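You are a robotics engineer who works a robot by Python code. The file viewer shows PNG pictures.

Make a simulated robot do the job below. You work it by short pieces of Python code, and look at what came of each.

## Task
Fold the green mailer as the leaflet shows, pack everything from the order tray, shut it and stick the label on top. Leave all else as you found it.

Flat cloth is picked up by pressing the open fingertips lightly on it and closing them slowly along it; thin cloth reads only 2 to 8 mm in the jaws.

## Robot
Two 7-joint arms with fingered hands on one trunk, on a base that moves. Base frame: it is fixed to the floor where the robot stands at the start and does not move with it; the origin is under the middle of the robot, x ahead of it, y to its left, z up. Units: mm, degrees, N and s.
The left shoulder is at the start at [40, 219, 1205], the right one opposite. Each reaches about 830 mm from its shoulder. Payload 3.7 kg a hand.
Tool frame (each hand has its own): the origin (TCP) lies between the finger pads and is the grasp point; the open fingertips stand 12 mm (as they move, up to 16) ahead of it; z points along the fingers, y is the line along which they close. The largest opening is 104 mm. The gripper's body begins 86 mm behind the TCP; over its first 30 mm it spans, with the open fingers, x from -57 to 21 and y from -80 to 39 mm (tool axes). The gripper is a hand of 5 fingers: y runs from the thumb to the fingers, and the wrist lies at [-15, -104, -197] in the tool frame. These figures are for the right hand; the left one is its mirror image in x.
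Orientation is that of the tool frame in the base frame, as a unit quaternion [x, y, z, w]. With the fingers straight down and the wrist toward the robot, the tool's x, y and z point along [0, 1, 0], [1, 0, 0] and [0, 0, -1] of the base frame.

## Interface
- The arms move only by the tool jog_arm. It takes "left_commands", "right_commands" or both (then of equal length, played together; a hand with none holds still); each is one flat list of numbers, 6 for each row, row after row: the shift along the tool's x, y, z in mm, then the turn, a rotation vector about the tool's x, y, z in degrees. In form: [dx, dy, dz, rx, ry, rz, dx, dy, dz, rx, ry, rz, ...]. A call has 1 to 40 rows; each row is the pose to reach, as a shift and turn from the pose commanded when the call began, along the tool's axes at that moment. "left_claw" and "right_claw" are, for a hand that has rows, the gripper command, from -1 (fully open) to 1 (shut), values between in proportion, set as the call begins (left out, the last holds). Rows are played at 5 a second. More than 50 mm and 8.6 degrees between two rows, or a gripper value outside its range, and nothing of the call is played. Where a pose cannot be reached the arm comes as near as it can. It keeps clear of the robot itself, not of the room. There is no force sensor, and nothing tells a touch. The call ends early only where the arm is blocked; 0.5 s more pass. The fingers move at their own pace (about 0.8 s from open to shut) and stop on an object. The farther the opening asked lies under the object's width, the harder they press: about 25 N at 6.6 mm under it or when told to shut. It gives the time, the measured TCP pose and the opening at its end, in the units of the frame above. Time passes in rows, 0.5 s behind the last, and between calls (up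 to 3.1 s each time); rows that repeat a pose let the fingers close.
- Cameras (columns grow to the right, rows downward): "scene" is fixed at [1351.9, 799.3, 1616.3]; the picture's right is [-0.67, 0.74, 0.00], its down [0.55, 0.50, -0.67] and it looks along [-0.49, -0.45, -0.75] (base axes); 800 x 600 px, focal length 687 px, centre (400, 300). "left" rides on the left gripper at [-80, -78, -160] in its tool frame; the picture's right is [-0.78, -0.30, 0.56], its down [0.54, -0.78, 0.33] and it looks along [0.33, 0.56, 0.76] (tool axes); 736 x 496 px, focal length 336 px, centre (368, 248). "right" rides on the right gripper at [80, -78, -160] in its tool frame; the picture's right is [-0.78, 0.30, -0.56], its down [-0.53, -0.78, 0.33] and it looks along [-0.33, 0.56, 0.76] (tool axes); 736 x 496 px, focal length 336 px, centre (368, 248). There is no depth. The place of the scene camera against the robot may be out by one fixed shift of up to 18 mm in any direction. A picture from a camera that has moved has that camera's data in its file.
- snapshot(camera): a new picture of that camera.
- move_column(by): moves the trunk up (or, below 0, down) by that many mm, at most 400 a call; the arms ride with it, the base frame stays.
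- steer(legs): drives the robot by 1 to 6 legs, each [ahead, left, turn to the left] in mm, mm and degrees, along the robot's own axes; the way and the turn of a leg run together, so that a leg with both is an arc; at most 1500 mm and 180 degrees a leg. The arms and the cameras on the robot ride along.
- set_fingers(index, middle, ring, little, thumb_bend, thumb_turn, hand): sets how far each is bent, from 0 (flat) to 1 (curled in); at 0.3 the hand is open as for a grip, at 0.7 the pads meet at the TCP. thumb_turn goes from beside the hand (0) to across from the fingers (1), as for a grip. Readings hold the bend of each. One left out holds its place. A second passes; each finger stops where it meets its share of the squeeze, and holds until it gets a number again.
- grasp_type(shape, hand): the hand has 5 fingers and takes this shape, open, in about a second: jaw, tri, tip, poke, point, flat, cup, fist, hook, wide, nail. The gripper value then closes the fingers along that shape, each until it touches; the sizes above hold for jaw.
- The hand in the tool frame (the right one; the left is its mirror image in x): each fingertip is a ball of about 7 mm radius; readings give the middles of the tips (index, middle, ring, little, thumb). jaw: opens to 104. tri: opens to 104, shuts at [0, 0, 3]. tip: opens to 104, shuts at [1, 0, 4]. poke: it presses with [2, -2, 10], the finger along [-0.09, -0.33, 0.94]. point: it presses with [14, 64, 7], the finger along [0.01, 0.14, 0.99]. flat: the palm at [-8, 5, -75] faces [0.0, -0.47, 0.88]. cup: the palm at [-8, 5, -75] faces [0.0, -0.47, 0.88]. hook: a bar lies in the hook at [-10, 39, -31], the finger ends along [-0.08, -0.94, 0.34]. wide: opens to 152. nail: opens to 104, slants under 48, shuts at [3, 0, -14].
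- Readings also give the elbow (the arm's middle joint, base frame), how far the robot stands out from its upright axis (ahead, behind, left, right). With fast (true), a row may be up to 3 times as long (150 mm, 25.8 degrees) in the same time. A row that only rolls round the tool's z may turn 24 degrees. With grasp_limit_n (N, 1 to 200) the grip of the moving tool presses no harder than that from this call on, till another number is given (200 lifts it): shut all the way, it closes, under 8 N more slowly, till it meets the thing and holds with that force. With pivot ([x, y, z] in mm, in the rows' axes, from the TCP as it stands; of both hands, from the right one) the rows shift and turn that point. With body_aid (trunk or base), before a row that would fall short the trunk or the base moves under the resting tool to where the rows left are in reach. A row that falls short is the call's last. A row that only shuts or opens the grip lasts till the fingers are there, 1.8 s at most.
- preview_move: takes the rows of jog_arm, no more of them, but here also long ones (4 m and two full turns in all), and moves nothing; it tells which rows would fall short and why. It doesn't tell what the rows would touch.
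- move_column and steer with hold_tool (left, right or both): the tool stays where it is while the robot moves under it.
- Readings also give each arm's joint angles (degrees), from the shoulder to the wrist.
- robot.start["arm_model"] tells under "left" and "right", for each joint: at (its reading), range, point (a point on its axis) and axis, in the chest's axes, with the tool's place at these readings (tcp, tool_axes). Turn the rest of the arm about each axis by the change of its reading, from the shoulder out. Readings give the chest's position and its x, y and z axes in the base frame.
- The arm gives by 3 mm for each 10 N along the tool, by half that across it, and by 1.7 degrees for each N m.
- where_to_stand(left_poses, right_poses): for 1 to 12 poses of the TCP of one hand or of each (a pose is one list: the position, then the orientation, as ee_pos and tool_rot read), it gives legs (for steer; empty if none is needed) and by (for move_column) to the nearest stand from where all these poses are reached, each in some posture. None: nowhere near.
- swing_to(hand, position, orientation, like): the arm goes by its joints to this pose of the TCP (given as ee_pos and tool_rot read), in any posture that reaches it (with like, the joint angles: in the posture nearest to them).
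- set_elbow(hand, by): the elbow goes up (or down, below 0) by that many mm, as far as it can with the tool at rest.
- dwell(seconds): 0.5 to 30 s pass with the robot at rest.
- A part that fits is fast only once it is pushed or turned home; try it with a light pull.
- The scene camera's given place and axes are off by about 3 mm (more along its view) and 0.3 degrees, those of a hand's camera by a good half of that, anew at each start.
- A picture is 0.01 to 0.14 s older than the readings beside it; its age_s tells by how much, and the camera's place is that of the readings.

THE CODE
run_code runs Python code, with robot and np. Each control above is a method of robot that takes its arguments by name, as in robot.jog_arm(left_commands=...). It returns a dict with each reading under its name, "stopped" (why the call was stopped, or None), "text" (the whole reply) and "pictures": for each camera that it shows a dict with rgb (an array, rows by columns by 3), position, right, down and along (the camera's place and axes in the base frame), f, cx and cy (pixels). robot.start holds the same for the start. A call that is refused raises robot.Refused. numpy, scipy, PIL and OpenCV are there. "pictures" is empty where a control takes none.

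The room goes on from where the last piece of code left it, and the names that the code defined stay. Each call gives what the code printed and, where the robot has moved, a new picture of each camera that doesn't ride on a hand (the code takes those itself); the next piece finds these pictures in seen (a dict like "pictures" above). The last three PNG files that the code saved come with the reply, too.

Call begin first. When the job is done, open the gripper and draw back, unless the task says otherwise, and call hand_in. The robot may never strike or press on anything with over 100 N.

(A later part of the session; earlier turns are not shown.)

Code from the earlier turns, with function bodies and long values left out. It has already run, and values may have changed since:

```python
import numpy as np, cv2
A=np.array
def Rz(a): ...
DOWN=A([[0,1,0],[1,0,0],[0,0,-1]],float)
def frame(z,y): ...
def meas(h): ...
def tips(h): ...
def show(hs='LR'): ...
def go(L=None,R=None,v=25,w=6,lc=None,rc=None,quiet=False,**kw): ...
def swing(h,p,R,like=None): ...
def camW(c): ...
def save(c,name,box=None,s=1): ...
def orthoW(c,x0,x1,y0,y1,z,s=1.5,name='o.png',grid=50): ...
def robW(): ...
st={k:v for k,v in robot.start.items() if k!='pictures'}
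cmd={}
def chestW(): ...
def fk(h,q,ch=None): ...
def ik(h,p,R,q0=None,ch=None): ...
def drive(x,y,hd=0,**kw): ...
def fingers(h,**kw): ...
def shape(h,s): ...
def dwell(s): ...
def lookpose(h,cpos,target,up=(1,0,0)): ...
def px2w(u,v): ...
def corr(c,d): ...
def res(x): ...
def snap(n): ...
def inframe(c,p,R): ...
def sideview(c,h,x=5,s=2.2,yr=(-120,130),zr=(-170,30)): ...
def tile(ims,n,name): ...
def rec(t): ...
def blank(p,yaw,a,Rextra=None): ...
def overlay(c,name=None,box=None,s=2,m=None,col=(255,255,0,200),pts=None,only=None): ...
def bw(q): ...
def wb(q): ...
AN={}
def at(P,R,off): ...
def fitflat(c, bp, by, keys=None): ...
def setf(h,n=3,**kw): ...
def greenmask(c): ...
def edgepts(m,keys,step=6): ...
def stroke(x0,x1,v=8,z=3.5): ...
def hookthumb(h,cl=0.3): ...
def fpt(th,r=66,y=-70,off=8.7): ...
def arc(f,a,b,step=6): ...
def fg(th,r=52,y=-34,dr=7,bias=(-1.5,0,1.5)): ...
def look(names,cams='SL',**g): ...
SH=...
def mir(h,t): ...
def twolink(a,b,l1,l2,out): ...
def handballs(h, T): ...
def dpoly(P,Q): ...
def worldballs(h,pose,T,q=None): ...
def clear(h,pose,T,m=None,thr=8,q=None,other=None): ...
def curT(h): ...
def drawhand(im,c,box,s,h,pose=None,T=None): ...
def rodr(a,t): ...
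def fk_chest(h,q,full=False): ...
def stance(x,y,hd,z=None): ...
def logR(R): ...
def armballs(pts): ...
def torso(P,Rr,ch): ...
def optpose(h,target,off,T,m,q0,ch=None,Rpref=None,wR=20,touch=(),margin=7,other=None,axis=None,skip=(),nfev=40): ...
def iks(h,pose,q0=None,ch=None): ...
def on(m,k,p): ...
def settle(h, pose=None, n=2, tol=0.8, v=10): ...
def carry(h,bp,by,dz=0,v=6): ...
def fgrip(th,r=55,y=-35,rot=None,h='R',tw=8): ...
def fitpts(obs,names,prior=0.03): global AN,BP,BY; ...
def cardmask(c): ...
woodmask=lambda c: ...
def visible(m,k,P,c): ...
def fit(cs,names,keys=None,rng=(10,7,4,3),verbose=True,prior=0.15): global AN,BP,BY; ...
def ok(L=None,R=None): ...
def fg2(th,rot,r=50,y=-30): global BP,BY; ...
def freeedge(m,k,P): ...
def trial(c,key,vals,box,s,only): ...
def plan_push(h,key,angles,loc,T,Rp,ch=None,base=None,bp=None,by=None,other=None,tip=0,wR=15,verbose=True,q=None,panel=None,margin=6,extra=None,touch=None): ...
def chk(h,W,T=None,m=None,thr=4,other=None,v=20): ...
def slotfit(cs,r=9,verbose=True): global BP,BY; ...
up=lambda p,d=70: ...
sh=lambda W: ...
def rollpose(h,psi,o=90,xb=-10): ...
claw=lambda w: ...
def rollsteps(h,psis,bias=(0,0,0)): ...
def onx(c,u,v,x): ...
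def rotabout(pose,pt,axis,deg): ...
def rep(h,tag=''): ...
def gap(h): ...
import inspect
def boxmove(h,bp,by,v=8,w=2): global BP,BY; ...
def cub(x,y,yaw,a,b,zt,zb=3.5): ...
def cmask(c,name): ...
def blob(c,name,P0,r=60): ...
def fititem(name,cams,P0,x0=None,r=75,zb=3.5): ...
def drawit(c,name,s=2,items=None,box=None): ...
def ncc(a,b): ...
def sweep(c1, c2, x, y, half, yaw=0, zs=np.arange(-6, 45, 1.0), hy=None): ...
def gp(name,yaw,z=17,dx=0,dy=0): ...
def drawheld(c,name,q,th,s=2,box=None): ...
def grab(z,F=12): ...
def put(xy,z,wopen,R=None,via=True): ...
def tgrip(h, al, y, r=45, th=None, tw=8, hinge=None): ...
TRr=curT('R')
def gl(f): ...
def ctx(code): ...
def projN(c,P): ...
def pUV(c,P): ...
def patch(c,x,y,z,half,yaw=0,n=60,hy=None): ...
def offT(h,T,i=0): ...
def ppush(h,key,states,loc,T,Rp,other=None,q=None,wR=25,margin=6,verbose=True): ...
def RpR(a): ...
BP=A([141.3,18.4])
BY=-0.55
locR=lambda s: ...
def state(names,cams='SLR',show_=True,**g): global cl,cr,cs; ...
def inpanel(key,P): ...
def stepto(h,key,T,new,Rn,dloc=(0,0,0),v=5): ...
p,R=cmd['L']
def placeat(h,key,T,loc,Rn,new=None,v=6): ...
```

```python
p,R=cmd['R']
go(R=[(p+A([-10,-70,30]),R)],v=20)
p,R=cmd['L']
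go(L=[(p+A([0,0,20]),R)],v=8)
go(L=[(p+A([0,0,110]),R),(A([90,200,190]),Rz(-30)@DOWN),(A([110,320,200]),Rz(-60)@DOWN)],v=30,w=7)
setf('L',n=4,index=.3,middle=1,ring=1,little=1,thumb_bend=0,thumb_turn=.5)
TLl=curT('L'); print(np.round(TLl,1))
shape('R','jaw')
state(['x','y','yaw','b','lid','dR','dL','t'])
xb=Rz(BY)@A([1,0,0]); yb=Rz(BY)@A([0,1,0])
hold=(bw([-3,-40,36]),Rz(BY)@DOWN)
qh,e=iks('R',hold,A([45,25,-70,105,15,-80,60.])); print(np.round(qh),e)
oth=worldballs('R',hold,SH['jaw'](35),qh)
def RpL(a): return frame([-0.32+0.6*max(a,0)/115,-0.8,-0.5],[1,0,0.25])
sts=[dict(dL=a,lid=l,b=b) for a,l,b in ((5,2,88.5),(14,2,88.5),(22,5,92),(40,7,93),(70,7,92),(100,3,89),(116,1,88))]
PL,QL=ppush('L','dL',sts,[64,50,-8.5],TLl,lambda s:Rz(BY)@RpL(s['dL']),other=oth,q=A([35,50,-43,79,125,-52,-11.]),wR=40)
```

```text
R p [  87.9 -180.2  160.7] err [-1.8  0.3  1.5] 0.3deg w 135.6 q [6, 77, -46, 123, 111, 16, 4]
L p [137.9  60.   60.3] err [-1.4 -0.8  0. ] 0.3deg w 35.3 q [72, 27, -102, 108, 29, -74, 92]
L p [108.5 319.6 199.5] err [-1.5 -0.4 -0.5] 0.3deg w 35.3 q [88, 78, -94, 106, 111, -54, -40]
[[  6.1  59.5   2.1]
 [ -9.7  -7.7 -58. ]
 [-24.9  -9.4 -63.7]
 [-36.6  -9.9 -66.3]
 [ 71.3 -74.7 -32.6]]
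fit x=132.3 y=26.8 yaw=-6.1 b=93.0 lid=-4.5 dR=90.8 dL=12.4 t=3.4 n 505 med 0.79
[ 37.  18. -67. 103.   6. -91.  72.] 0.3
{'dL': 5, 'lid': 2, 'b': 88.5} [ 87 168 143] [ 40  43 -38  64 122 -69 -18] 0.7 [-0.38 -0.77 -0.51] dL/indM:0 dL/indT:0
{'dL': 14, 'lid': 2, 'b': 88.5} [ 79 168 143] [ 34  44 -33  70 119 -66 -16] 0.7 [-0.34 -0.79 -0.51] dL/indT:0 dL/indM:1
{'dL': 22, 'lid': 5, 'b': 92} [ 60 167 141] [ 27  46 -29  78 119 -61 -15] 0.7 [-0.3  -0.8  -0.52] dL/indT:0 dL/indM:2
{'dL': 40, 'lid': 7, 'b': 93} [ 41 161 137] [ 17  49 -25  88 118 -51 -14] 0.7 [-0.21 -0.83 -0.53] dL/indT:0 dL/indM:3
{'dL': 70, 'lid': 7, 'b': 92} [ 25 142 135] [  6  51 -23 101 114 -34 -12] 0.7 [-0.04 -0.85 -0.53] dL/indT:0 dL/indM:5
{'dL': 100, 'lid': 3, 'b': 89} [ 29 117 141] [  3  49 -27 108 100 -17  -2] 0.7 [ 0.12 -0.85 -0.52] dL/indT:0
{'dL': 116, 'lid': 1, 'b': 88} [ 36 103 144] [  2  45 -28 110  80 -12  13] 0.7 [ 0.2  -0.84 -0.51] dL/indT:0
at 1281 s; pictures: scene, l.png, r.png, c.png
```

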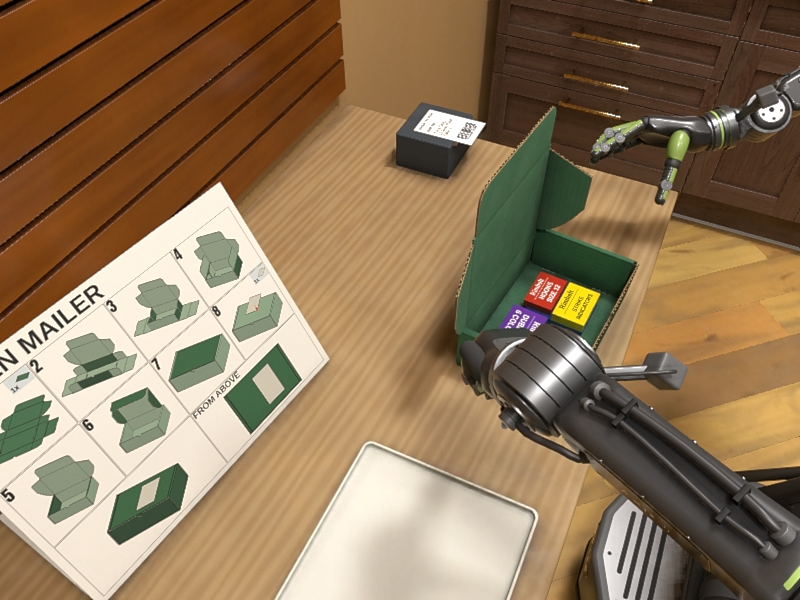

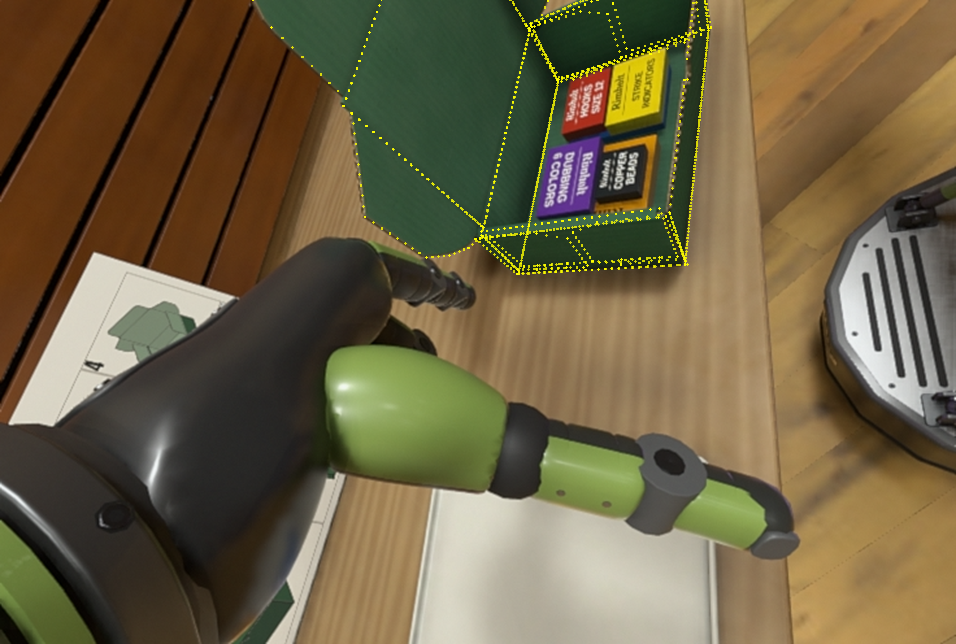

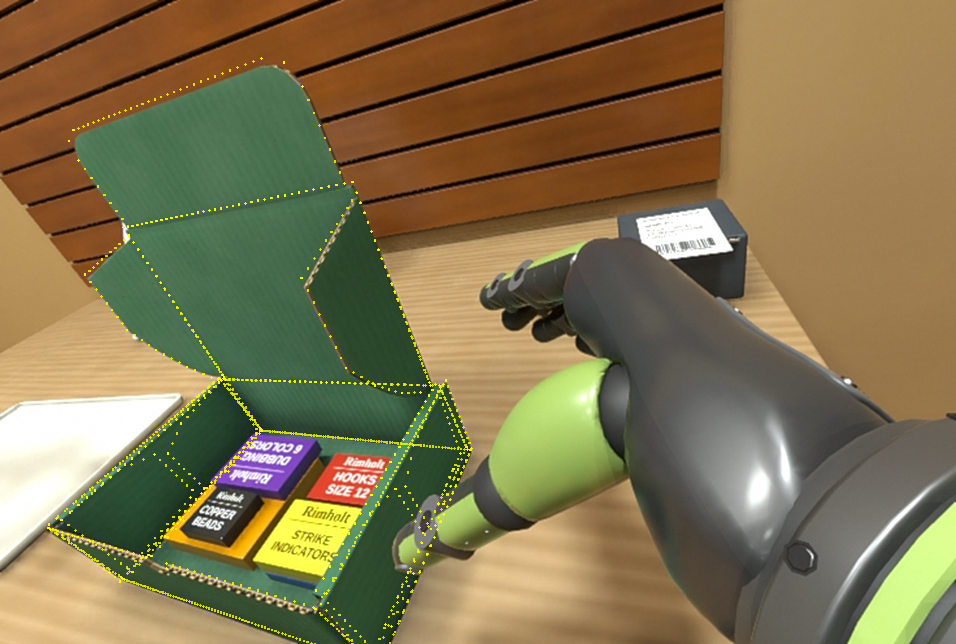

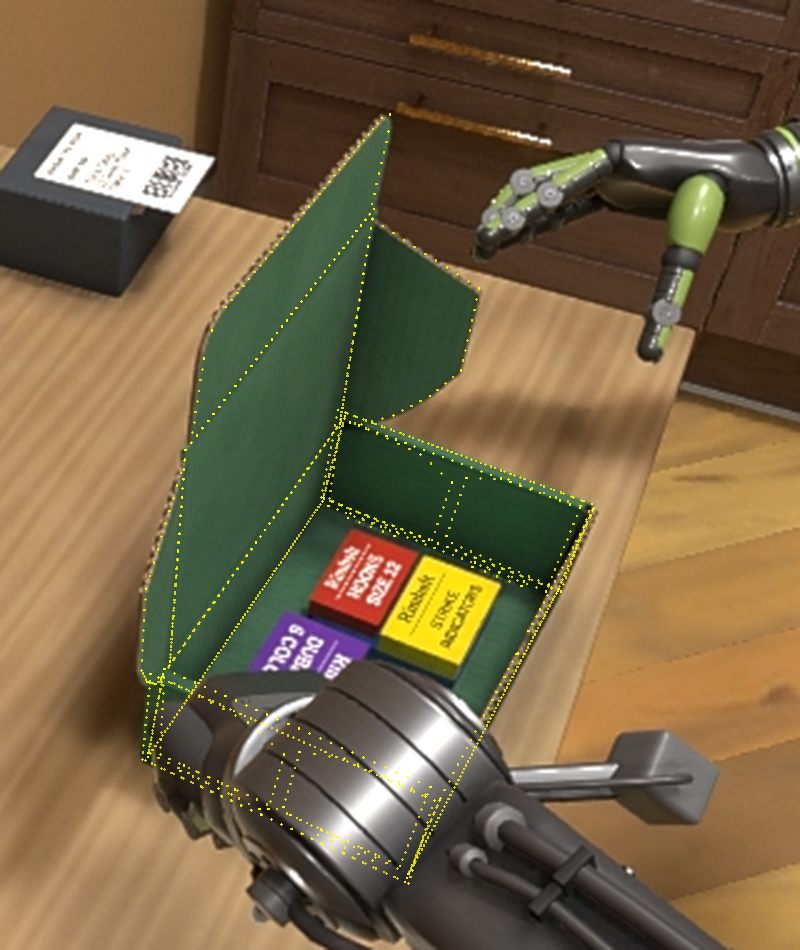

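```python
BP=A([131.5,27.5]); BY=-6.6; AN.update(b=88.5,lid=1.7,t=1.2,dL=14,dR=90.6)
xb=Rz(BY)@A([1,0,0]); yb=Rz(BY)@A([0,1,0])
hold=(bw([-3,-40,36]),Rz(BY)@DOWN)
p,R=cmd['R']
W1=[(A([120,-270,200]),R),(A([80,-270,200]),Rz(30)@DOWN)]
print(chk('R',W1,T=SH['jaw'](35)))
go(R=W1,v=25,w=6,rc=claw(35))
W2=[(A([20,-120,170]),hold[1]),(bw([-40,-40,140]),hold[1]),up(hold,95)]
print(chk('R',W2+[hold]))
```

```text
every row is in reach right fingertips at the last pose, as now bent (base frame): [[450.0, 434.0, 999.0], [438.0, 422.0, 998.0], [427.0, 409.0, 1002.0], [414.0, 401.0, 1020.0], [360.0, 511.0, 1000.0]
None
R p [  80.2 -269.2  201.8] err [0.2 0.8 1.8] 0.4deg w 34.6 q [-26, 138, -8, 127, -14, -2, 130]
right hand would fall short: row 4, 5, 6, 7, 8, 9, 10, 11, 12 (row 4: joint 2, 4 at its end (1 is at the shoulder); short by 23.0 mm and 5.0 degrees; another posture of the arm reaches the last pose; 
None
at 1285 s; pictures: scene
```

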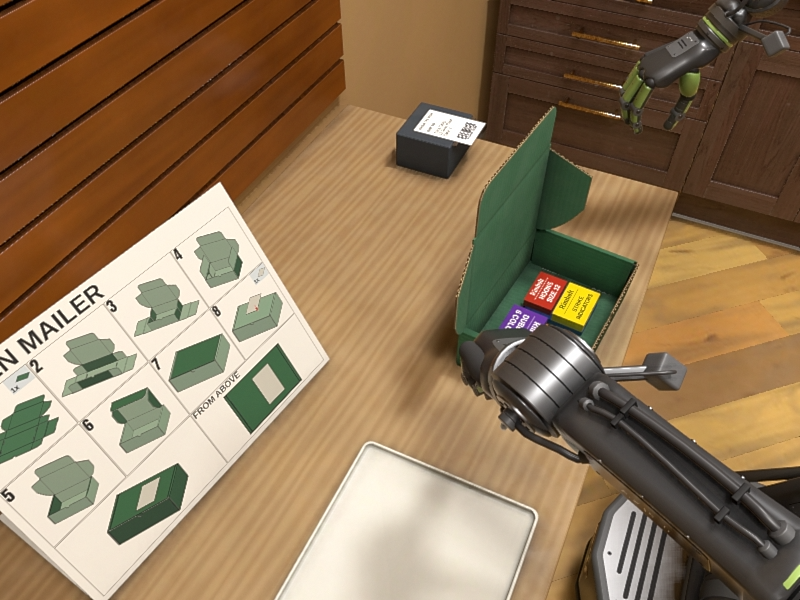

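```python
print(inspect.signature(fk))
tgt=(A([90,-330,230]),Rz(20)@DOWN)
go(R=[(A([100,-340,230]),Rz(30)@DOWN)],v=25)
qa=A(st['right_joint angles'])
for like in ([40,55,-40,120,50,-85,30],[20,80,-15,120,60,-70,30]):
    qb,e=iks('R',tgt,A(like,).astype(float)); print(np.round(qb),e)
    for s in np.linspace(0,1,6):
        r_=fk('R',qa+(qb-qa)*s,chestW()); print(np.round(r_[0]),end=' ')
    print()
```

```text
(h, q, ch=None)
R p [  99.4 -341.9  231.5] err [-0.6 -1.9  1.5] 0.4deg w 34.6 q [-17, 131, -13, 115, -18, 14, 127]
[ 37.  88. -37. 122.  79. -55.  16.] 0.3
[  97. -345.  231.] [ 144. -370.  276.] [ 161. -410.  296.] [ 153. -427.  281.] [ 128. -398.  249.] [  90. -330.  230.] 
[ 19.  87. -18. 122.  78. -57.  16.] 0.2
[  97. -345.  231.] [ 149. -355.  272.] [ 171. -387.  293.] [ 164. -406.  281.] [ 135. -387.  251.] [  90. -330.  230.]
at 1286 s; pictures: scene
```

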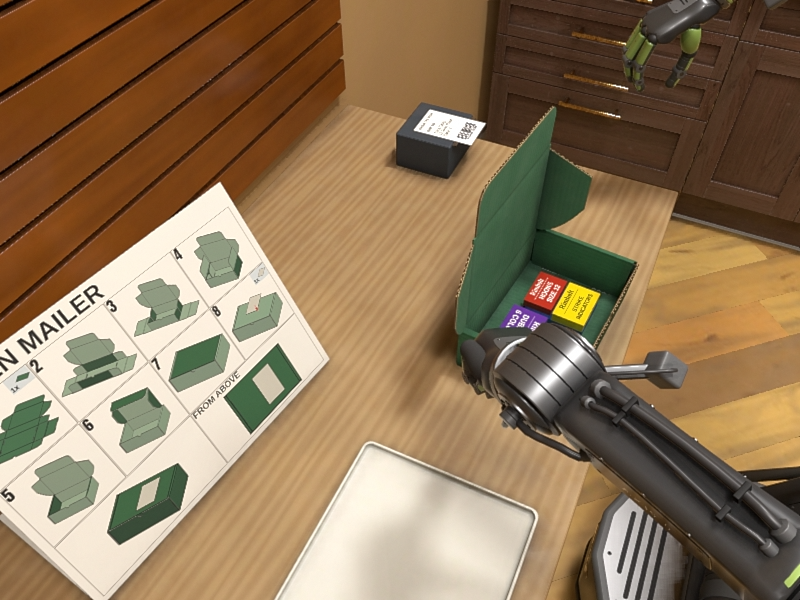

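```python
swing('R',tgt[0],tgt[1],like=[45,75,-45,122,70,-60,25])
show()
W2=[(A([70,-150,180]),hold[1]),(bw([-45,-40,150]),hold[1]),up(hold,95)]
print(chk('R',W2+[hold]))
```

```text
swing err [-0.2 -0.6 -0.1] 0.3
R p [  89.8 -330.6  229.9] err [0. 0. 0.] 0.0deg w 34.6 q [36, 89, -37, 122, 80, -54, 16]
L p [109.5 319.4 200.3] err [-0.5 -0.6  0.3] 0.2deg w 136.5 q [91, 78, -97, 106, 111, -53, -40]
R p [  89.8 -330.6  229.9] err [0. 0. 0.] 0.0deg w 34.6 q [36, 89, -37, 122, 80, -54, 16]
  row 13 / 26 [ 76. -79. 165.] dR/midM:1 dR/midP:1
every row is in reach right fingertips at the last pose, as now bent (base frame): [[675.0, 479.0, 834.0], [658.0, 477.0, 834.0], [642.0, 473.0, 838.0], [628.0, 469.0, 850.0], [660.0, 527.0, 835.0]]
None
at 1290 s; pictures: scene
```

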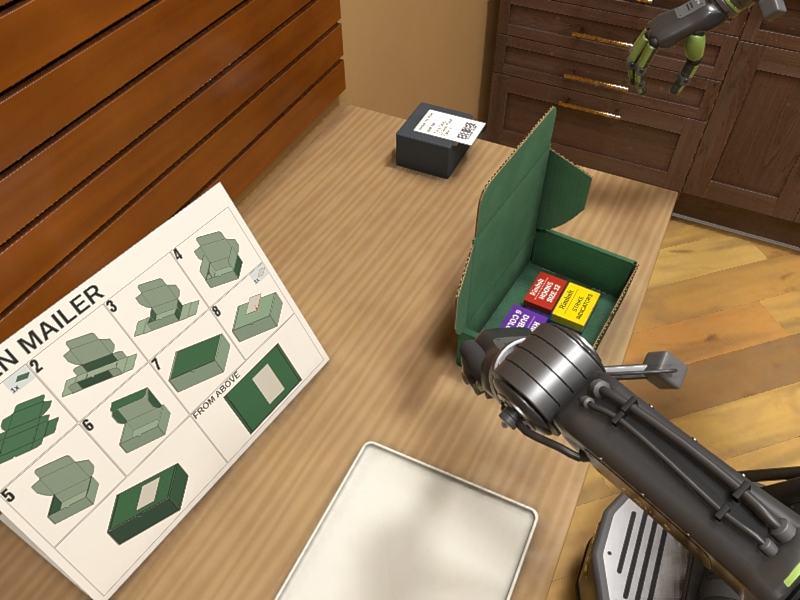

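```python
W2=[(A([55,-170,170]),Rz(5)@DOWN),(bw([-70,-40,135]),hold[1]),up(hold,90)]
print(chk('R',W2+[hold],thr=8))
go(R=W2,v=25,w=6)
go(R=[up(hold,18)],v=15); settle('R')
p,R=cmd['R']
go(R=[(p+A([0,0,-18]),R)],v=4)
print(np.round([wb(t) for t in tips('R')],1))
oth=worldballs('R',meas('R'),curT('R'),A(st['right_joint angles']))
sts=[dict(dL=a,lid=l,b=b) for a,l,b in ((3,1.7,88.5),(14,1.7,88.5),(22,4,91),(32,7,93))]
PL,QL=ppush('L','dL',sts,[64,51,-8.5],TLl,lambda s:Rz(BY)@RpL(s['dL']),other=oth,q=A([40,43,-38,64,122,-69,-18.]),wR=40)
WL=[(PL[0][0]+A([-20,110,30]),PL[0][1]),(PL[0][0]+A([3,50,0]),PL[0][1])]
print(chk('L',WL+[PL[0]],other=oth))
```

```text
every row is in reach right fingertips at the last pose, as now bent (base frame): [[675.0, 479.0, 834.0], [658.0, 477.0, 834.0], [642.0, 473.0, 838.0], [628.0, 469.0, 850.0], [660.0, 527.0, 835.0]]
None
R p [124.2  -9.5 125.8] err [ 0.3  2.3 -0.2] 0.4deg w 34.6 q [48, 18, -66, 113, 17, -104, 75]
R p [124.6 -10.7  53.2] err [ 0.7  1.2 -0.8] 0.5deg w 34.6 q [43, 19, -71, 106, 11, -94, 77]
R p [125.  -10.8  38.6] err [0.5 2.6 3.6] 0.5deg w 34.8 q [42, 19, -71, 104, 10, -91, 77]
[[ 23.  -32.9  35. ]
 [ 21.9 -49.7  34.7]
 [ 22.7 -66.9  38.6]
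 [ 25.  -81.3  51.3]
 [-27.5 -39.8  35.6]]
{'dL': 3, 'lid': 1.7, 'b': 88.5} [ 89 168 143] [ 39  40 -32  62 116 -74 -17] 0.7 [-0.4  -0.77 -0.5 ] dL/indM:-1 dL/indT:0
{'dL': 14, 'lid': 1.7, 'b': 88.5} [ 79 169 143] [ 33  42 -28  70 115 -69 -15] 0.7 [-0.35 -0.79 -0.51] dL/indT:0 dL/indM:1
{'dL': 22, 'lid': 4, 'b': 91} [ 63 167 142] [ 27  44 -25  77 115 -64 -13] 0.7 [-0.31 -0.8  -0.52] dL/indT:0 dL/indM:2
{'dL': 32, 'lid': 7, 'b': 93} [ 46 165 138] [ 20  46 -23  84 115 -59 -13] 0.7 [-0.26 -0.81 -0.52] dL/indT:0 dL/indM:3
every row is in reach left fingertips at the last pose, as now bent (base frame): [[884.0, 451.0, 944.0], [956.0, 504.0, 959.0], [969.0, 505.0, 948.0], [977.0, 503.0, 941.0], [908.0, 585.0, 1013.0]]
None
at 1297 s; pictures: scene
```

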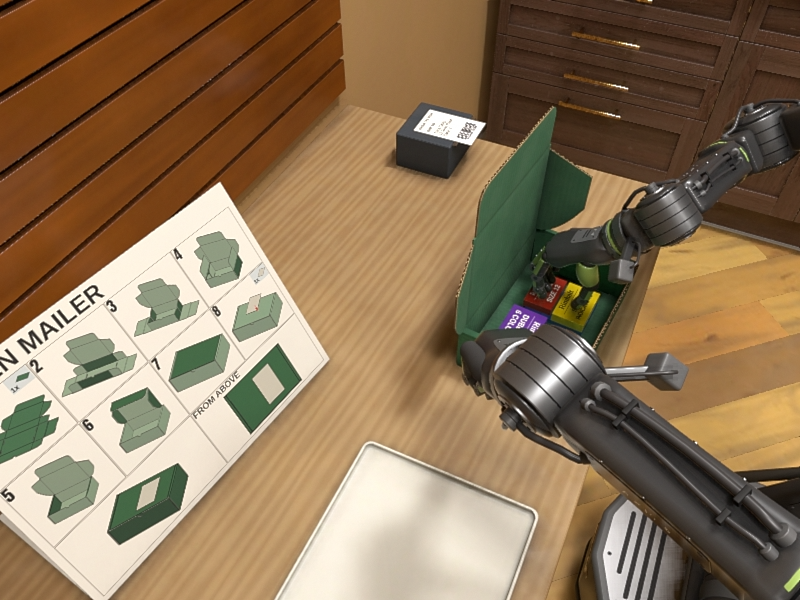

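```python
p,R=cmd['R']; go(R=[(p+A([0,0,-1.8]),R)],v=3)
go(L=WL,v=25,w=6)
go(L=[PL[0]],v=12)
state(['x','y','yaw','lid','dL'],show_=False)
print(np.round(inpanel('dL',tips('L')[0]),1))
go(L=PL[1:],v=5,w=3)
state(['x','y','yaw','b','lid','dL'],b=92,lid=6,dL=27)
print(np.round(inpanel('dL',tips('L')[0]),1))
```

```text
R p [125.5 -10.   39.1] err [1.1 3.3 5.9] 0.7deg w 35.7 q [42, 19, -71, 104, 10, -91, 77]
L p [190.  265.5 138.6] err [-2.1 -1.7  1.8] 0.4deg w 136.5 q [55, 50, -67, 54, 146, -70, -31]
L p [187.6 217.9 137.1] err [-1.5  0.7  0.3] 0.6deg w 136.5 q [51, 48, -62, 63, 140, -63, -25]
fit x=136.1 y=28.0 yaw=-6.3 lid=3.2 dL=15.5 n 320 med 1.22
[ 64.5  47.6 -15.5]
L p [143.8 211.  128.1] err [ 0.5 -0.5 -0.4] 0.3deg w 137.7 q [38, 60, -57, 85, 143, -44, -27]
fit x=133.9 y=28.9 yaw=-5.4 b=93.2 lid=5.4 dL=31.7 n 240 med 0.98
[64.  47.3 -7.9]
at 1305 s; pictures: scene, l.png, r.png, c.png
```

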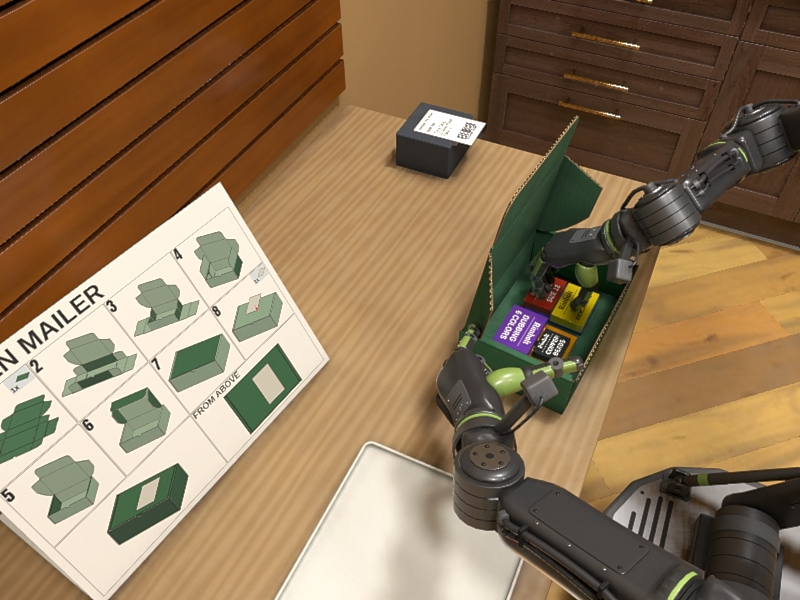

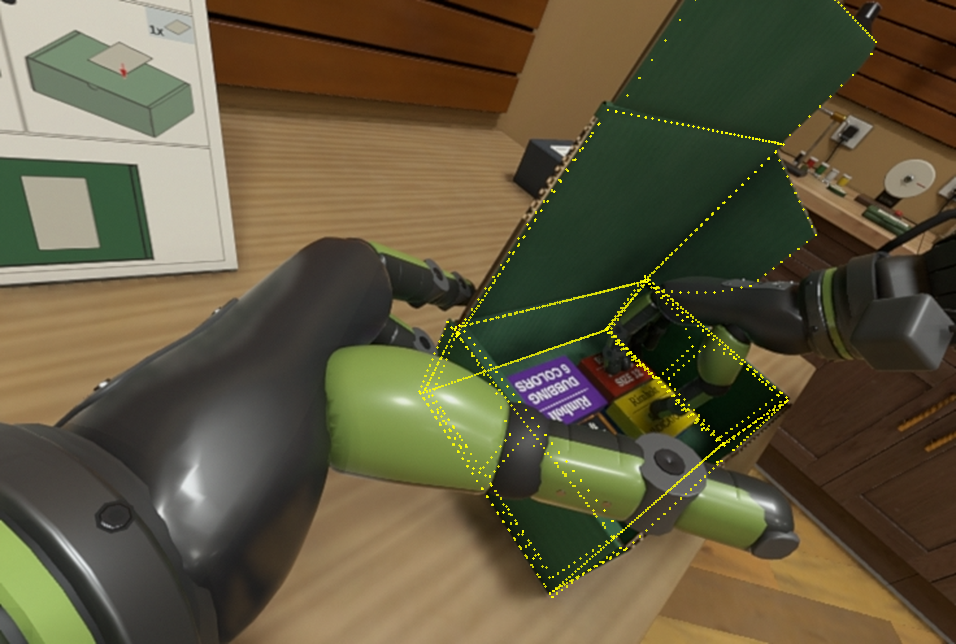

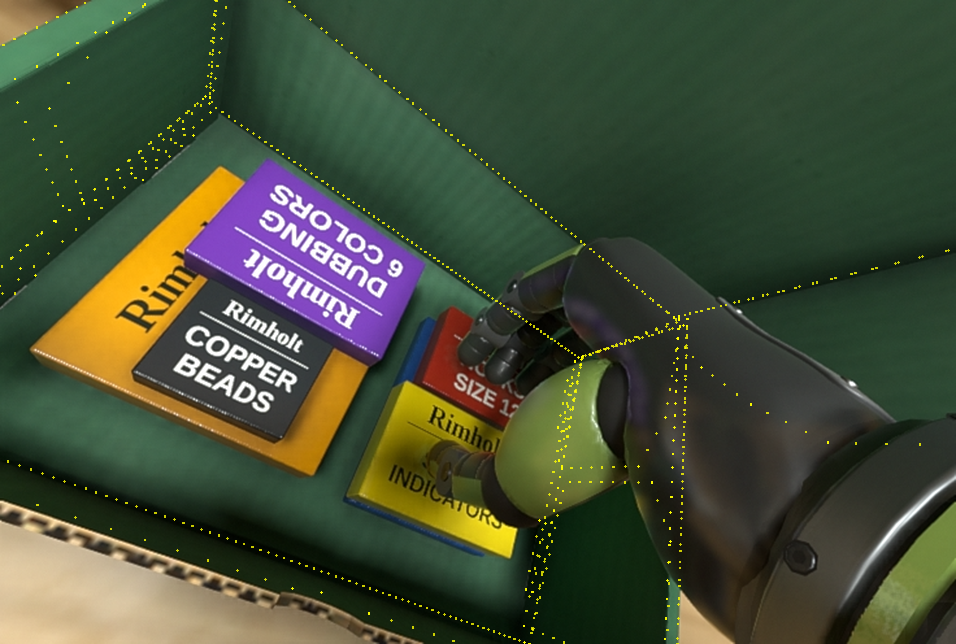

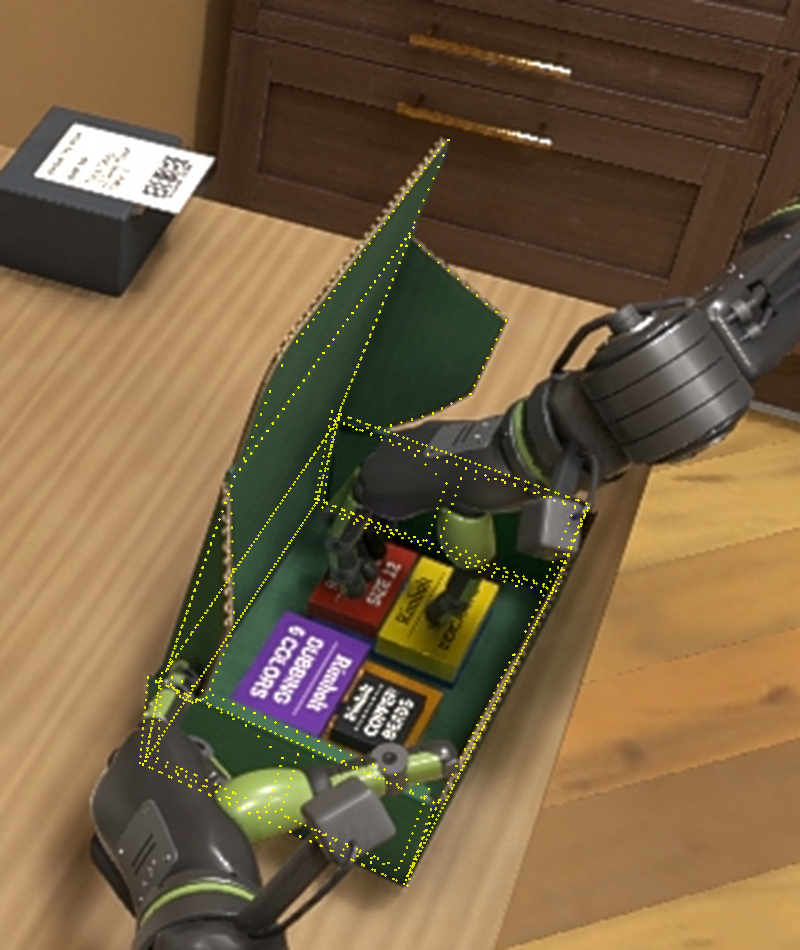

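```python
for i in range(5):
    a=AN['dL']+12
    loc=inpanel('dL',tips('L')[0])
    loc=stepto('L','dL',TLl,{'dL':a,'b':AN['b']-(1 if a>70 else 0)},Rz(BY)@RpL(min(a,55)),dloc=(0,np.clip(48-loc[1],-3,1.5),0))
    state(['x','y','yaw','b','lid','dL'],show_=(i==4),dL=a-1)
    print(np.round(inpanel('dL',tips('L')[0]),1),np.round(st['left_joint angles']))
    if AN['lid']>22: break
```

```text
fit x=132.9 y=29.7 yaw=-5.3 b=91.1 lid=8.0 dL=45.7? n 194 med 1.06
[65.8 49.3 -8.3] [ 32.  62. -55.  92. 144. -35. -28.]
fit x=137.3 y=29.5 yaw=-5.7 b=95.7 lid=3.0 dL=53.3? n 240 med 0.64
[66.9 48.2 -5.1] [ 26.  63. -51.  97. 143. -28. -29.]
fit x=137.4 y=29.1 yaw=-5.6 b=95.3 lid=3.3 dL=64.9 n 237 med 0.49
[65.9 48.1 -4.6] [ 25.  63. -51.  99. 142. -27. -28.]
fit x=137.1 y=29.1 yaw=-5.8 b=95.2 lid=2.3 dL=78.3 n 250 med 0.57
[66.2 45.9 -5.9] [ 26.  62. -52. 100. 141. -25. -27.]
fit x=137.0 y=27.9 yaw=-6.0 b=95.1 lid=2.5 dL=90.6 n 245 med 0.67
[65.6 46.3 -8.4] [ 26.  62. -53. 101. 140. -24. -26.]
at 1309 s; pictures: scene, l.png, r.png, c.png
```

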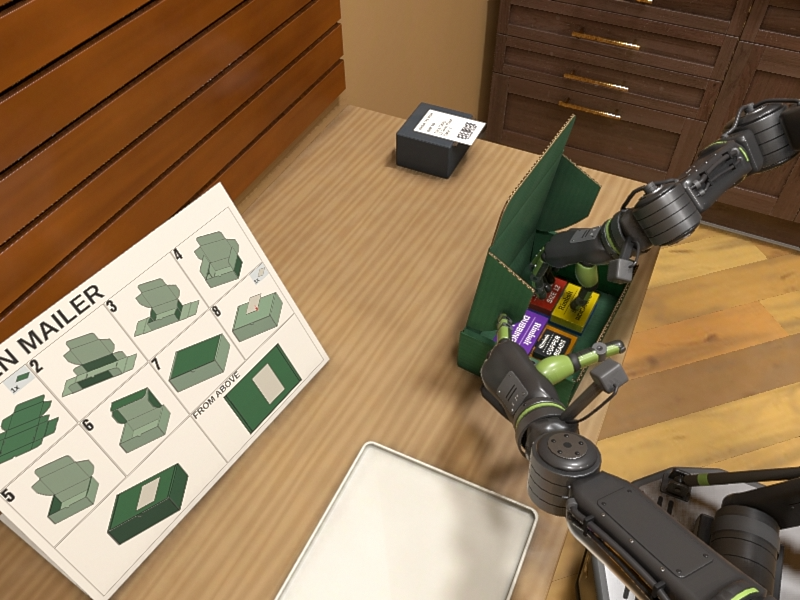

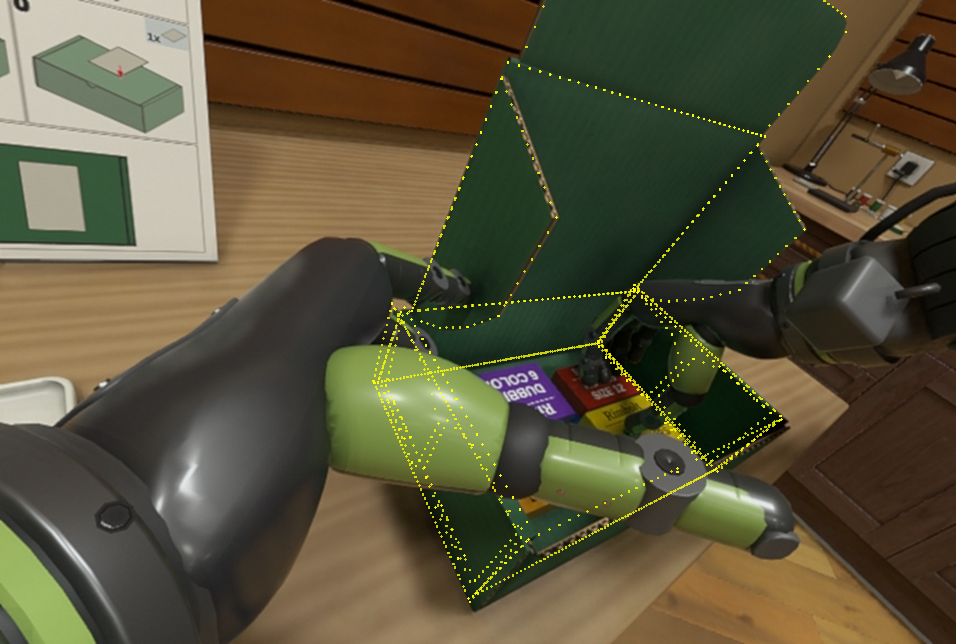

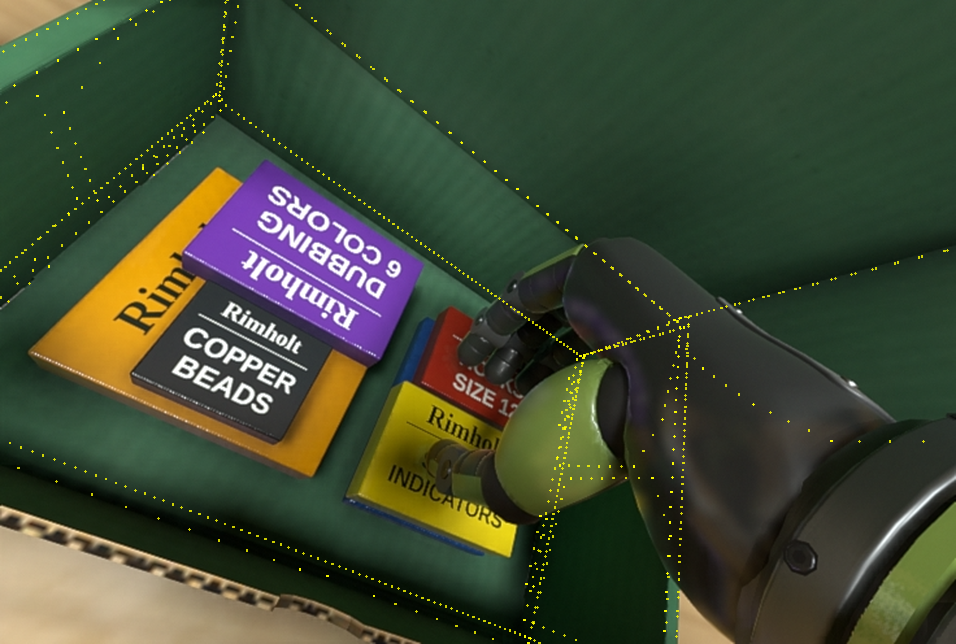

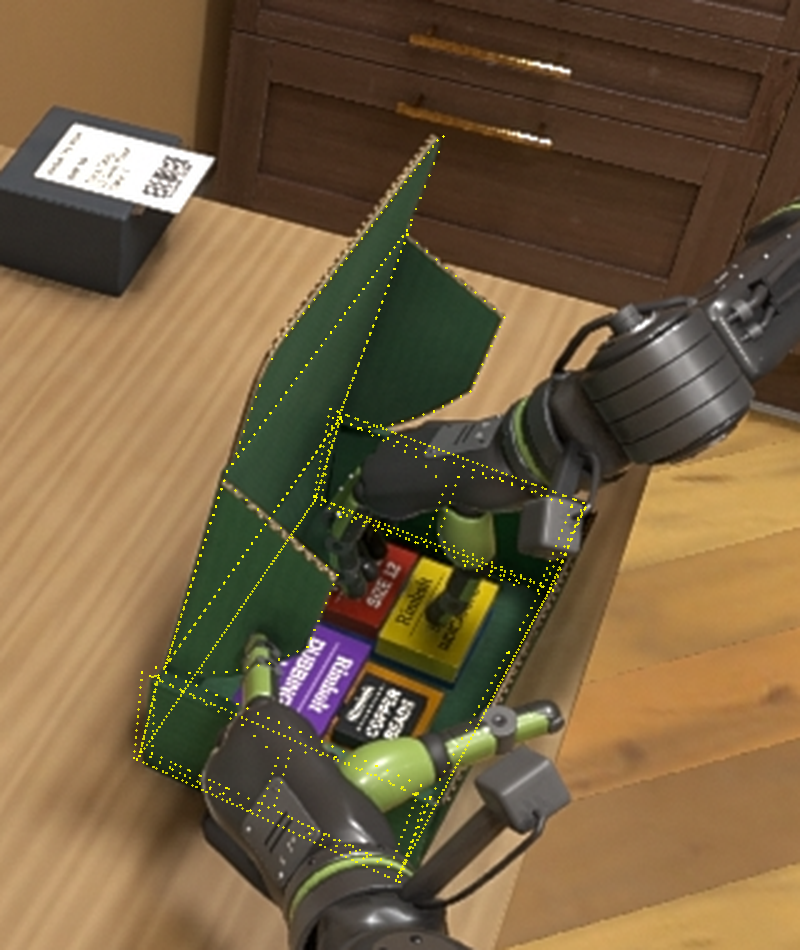

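```python
BP=A([131.5,28.5]); BY=-6.1
state(['y','yaw','b','lid','dL'],show_=False,b=91,lid=6.5)
for tgt_ in (100,108,115):
    stepto('L','dL',TLl,{'dL':tgt_,'b':max(AN['b']-1,88),'lid':max(AN['lid']-1.5,2)},Rz(BY)@RpL(55))
    state(['y','yaw','b','lid','dL'],show_=False,dL=tgt_,b=max(AN['b']-1,88),lid=max(AN['lid']-1.5,2))
    print(np.round(inpanel('dL',tips('L')[0]),1))
state(['y','yaw','b','lid','dL'])
```

```text
fit y=28.7 yaw=-5.6 b=90.4 lid=7.3 dL=90.5 n 249 med 0.81
fit y=29.9 yaw=-6.0 b=90.3 lid=4.8 dL=101.1 n 250 med 0.6
[66.2 48.5 -8.4]
fit y=29.6 yaw=-6.1 b=90.2 lid=2.1 dL=110.9 n 244 med 0.33
[65.3 46.4 -8.9]
fit y=30.0 yaw=-6.0 b=90.2 lid=1.1 dL=118.7? n 232 med 0.51
[ 65.4  46.  -10.7]
fit y=29.9 yaw=-6.0 b=90.2 lid=1.2 dL=118.5? n 236 med 0.56
at 1312 s; pictures: scene, l.png, r.png, c.png
```

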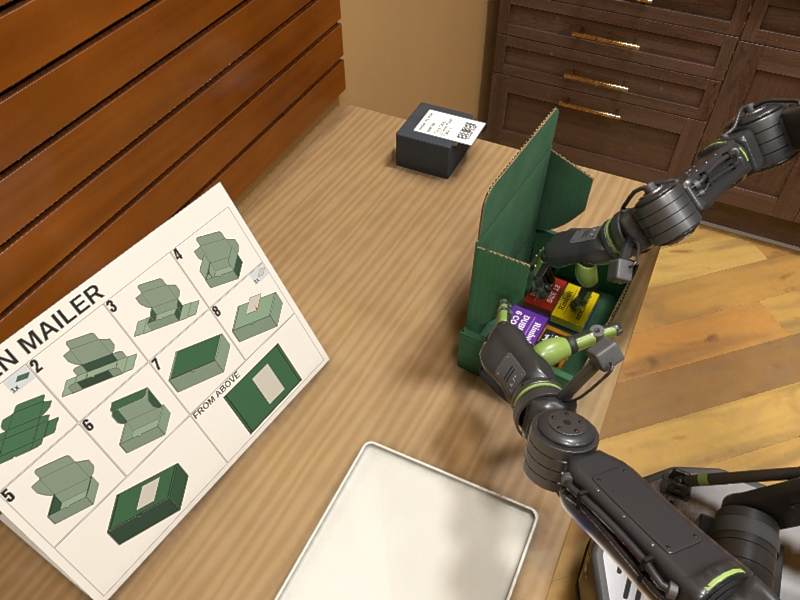

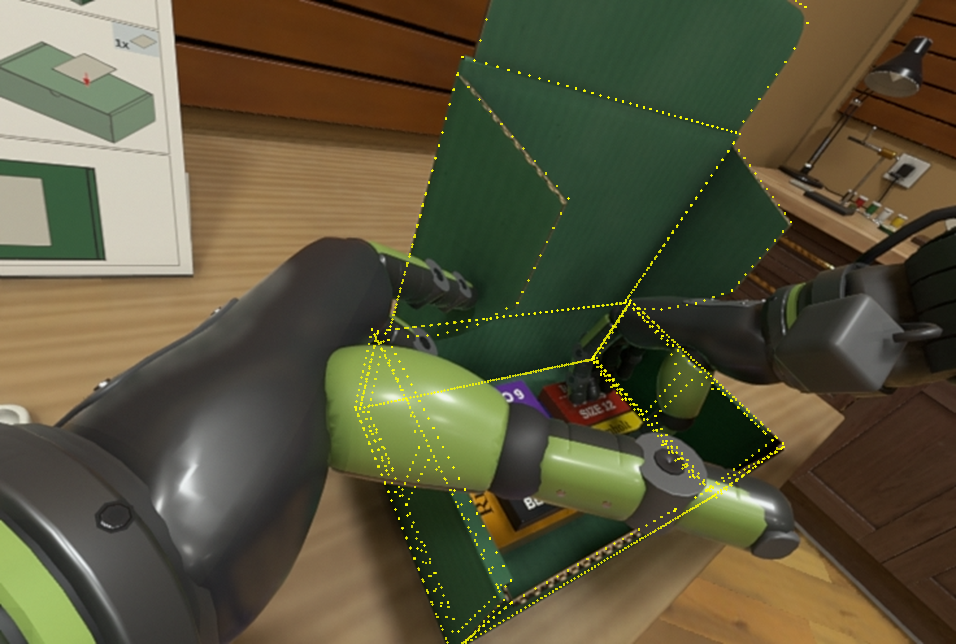

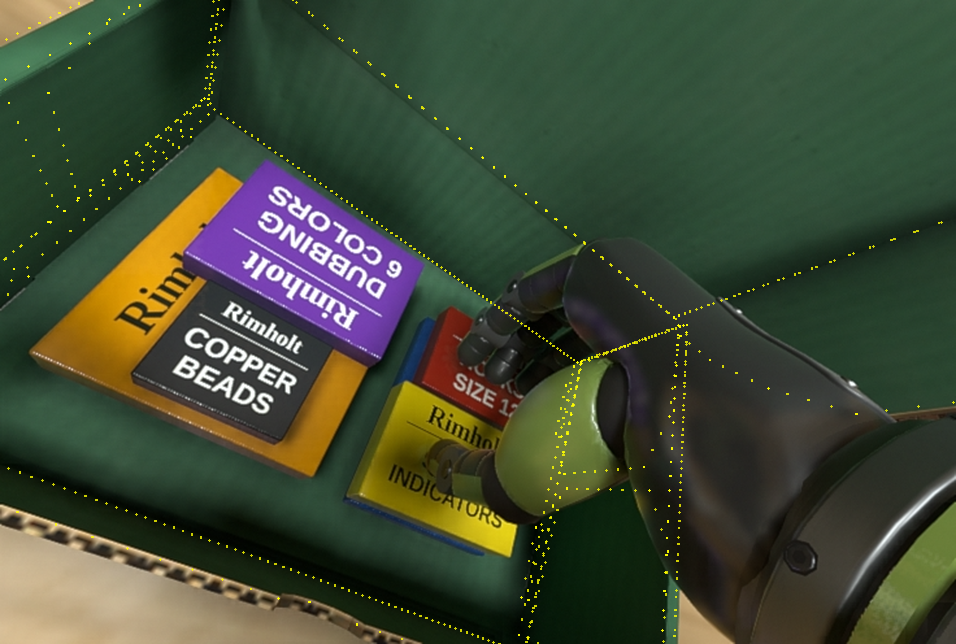

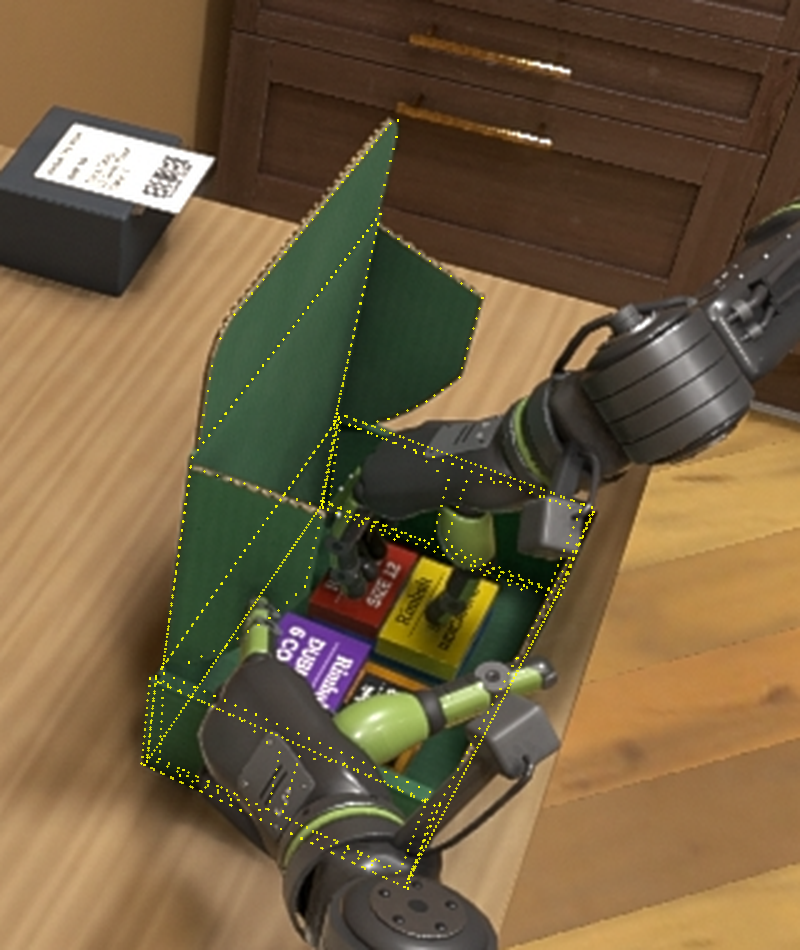

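```python
dwell(6)
pushedL=cmd['L']
stepto('L','dL',TLl,{'dL':97},Rz(BY)@RpL(55),v=6); AN['dL']=97
stepto('L','dL',TLl,{'dL':75},Rz(BY)@RpL(55),v=6)
dwell(1)
state(['y','yaw','b','lid','dL','dR'],dL=90)
print(np.round(inpanel('dL',tips('L')[0]),1))
```

```text
fit y=30.0 yaw=-6.0 b=90.4 lid=0.6 dL=88.0 dR=91.8? n 253 med 0.61
[ 64.3  44.5 -18.1]
at 1321 s; pictures: scene, l.png, r.png, c.png
```

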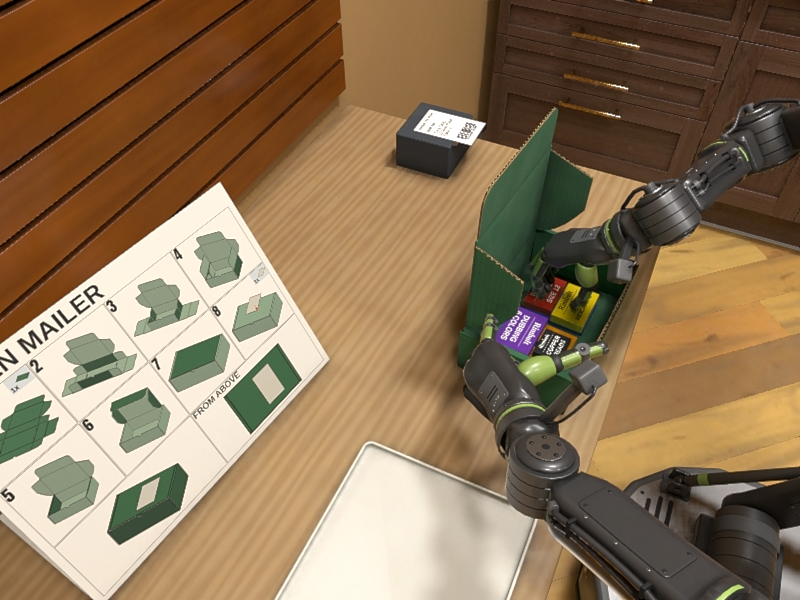

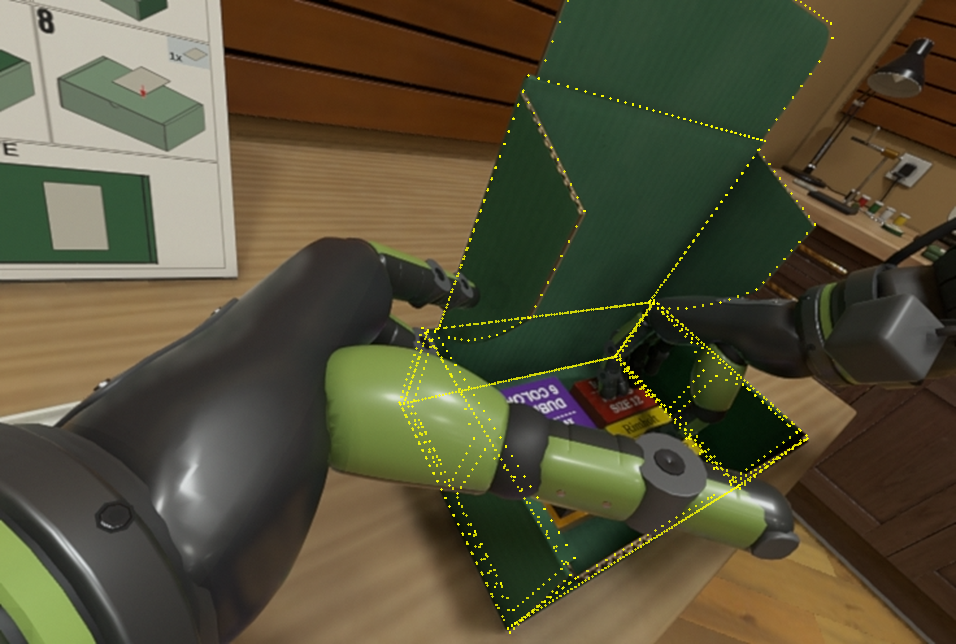

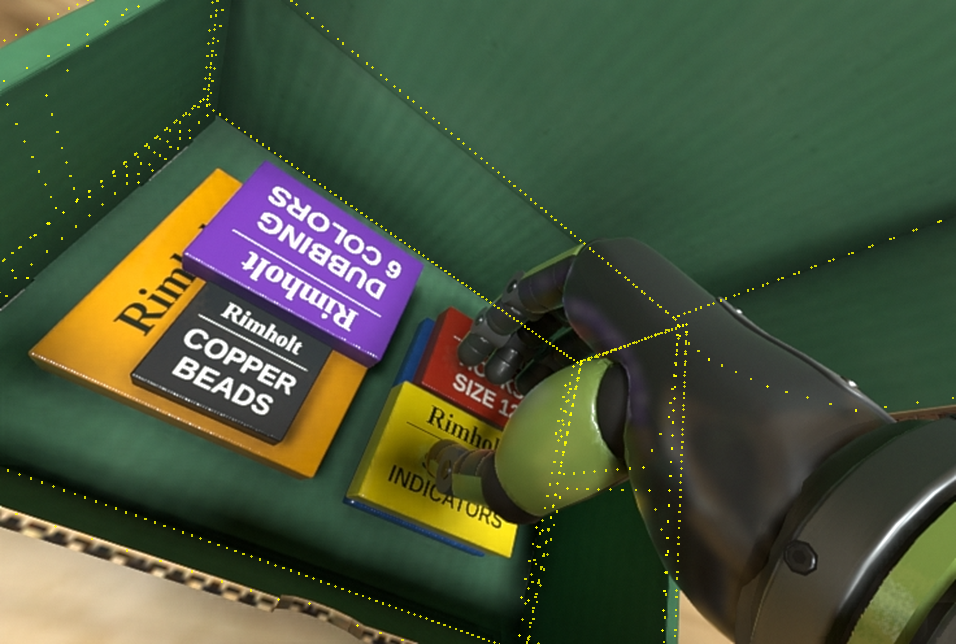

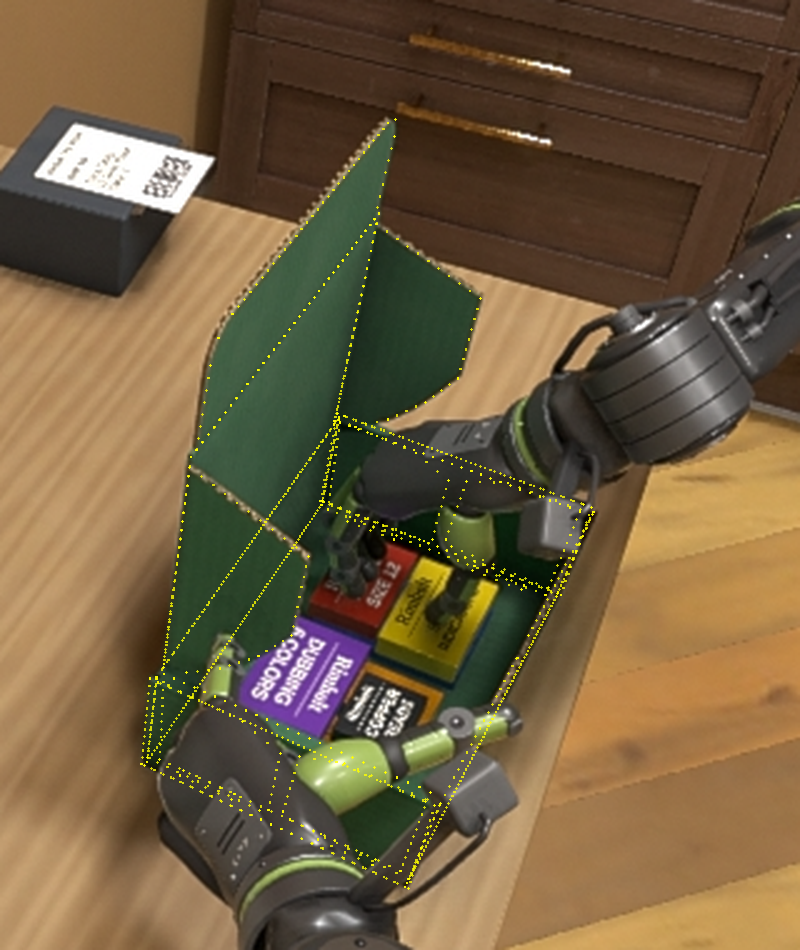

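```python
rel=cmd['L']
go(L=[pushedL],v=6,quiet=True); dwell(5)
go(L=[rel],v=6,quiet=True); dwell(1)
state(['y','yaw','b','lid','dL'],dL=90,show_=False)
p,R=cmd['L']
go(L=[(p+A([10,70,30]),R)],v=20)
state(['x','y','yaw','b','lid','dL','dR','t'])
```

```text
Traceback (most recent call last):
  File "code173", line 2, in <module>
    go(L=[pushedL],v=6,quiet=True); dwell(5)
    ~~^^^^^^^^^^^^^^^^^^^^^^^^^^^^
TypeError: 'tuple' object is not callable
at 1321 s; pictures: none, as the robot has not moved
```

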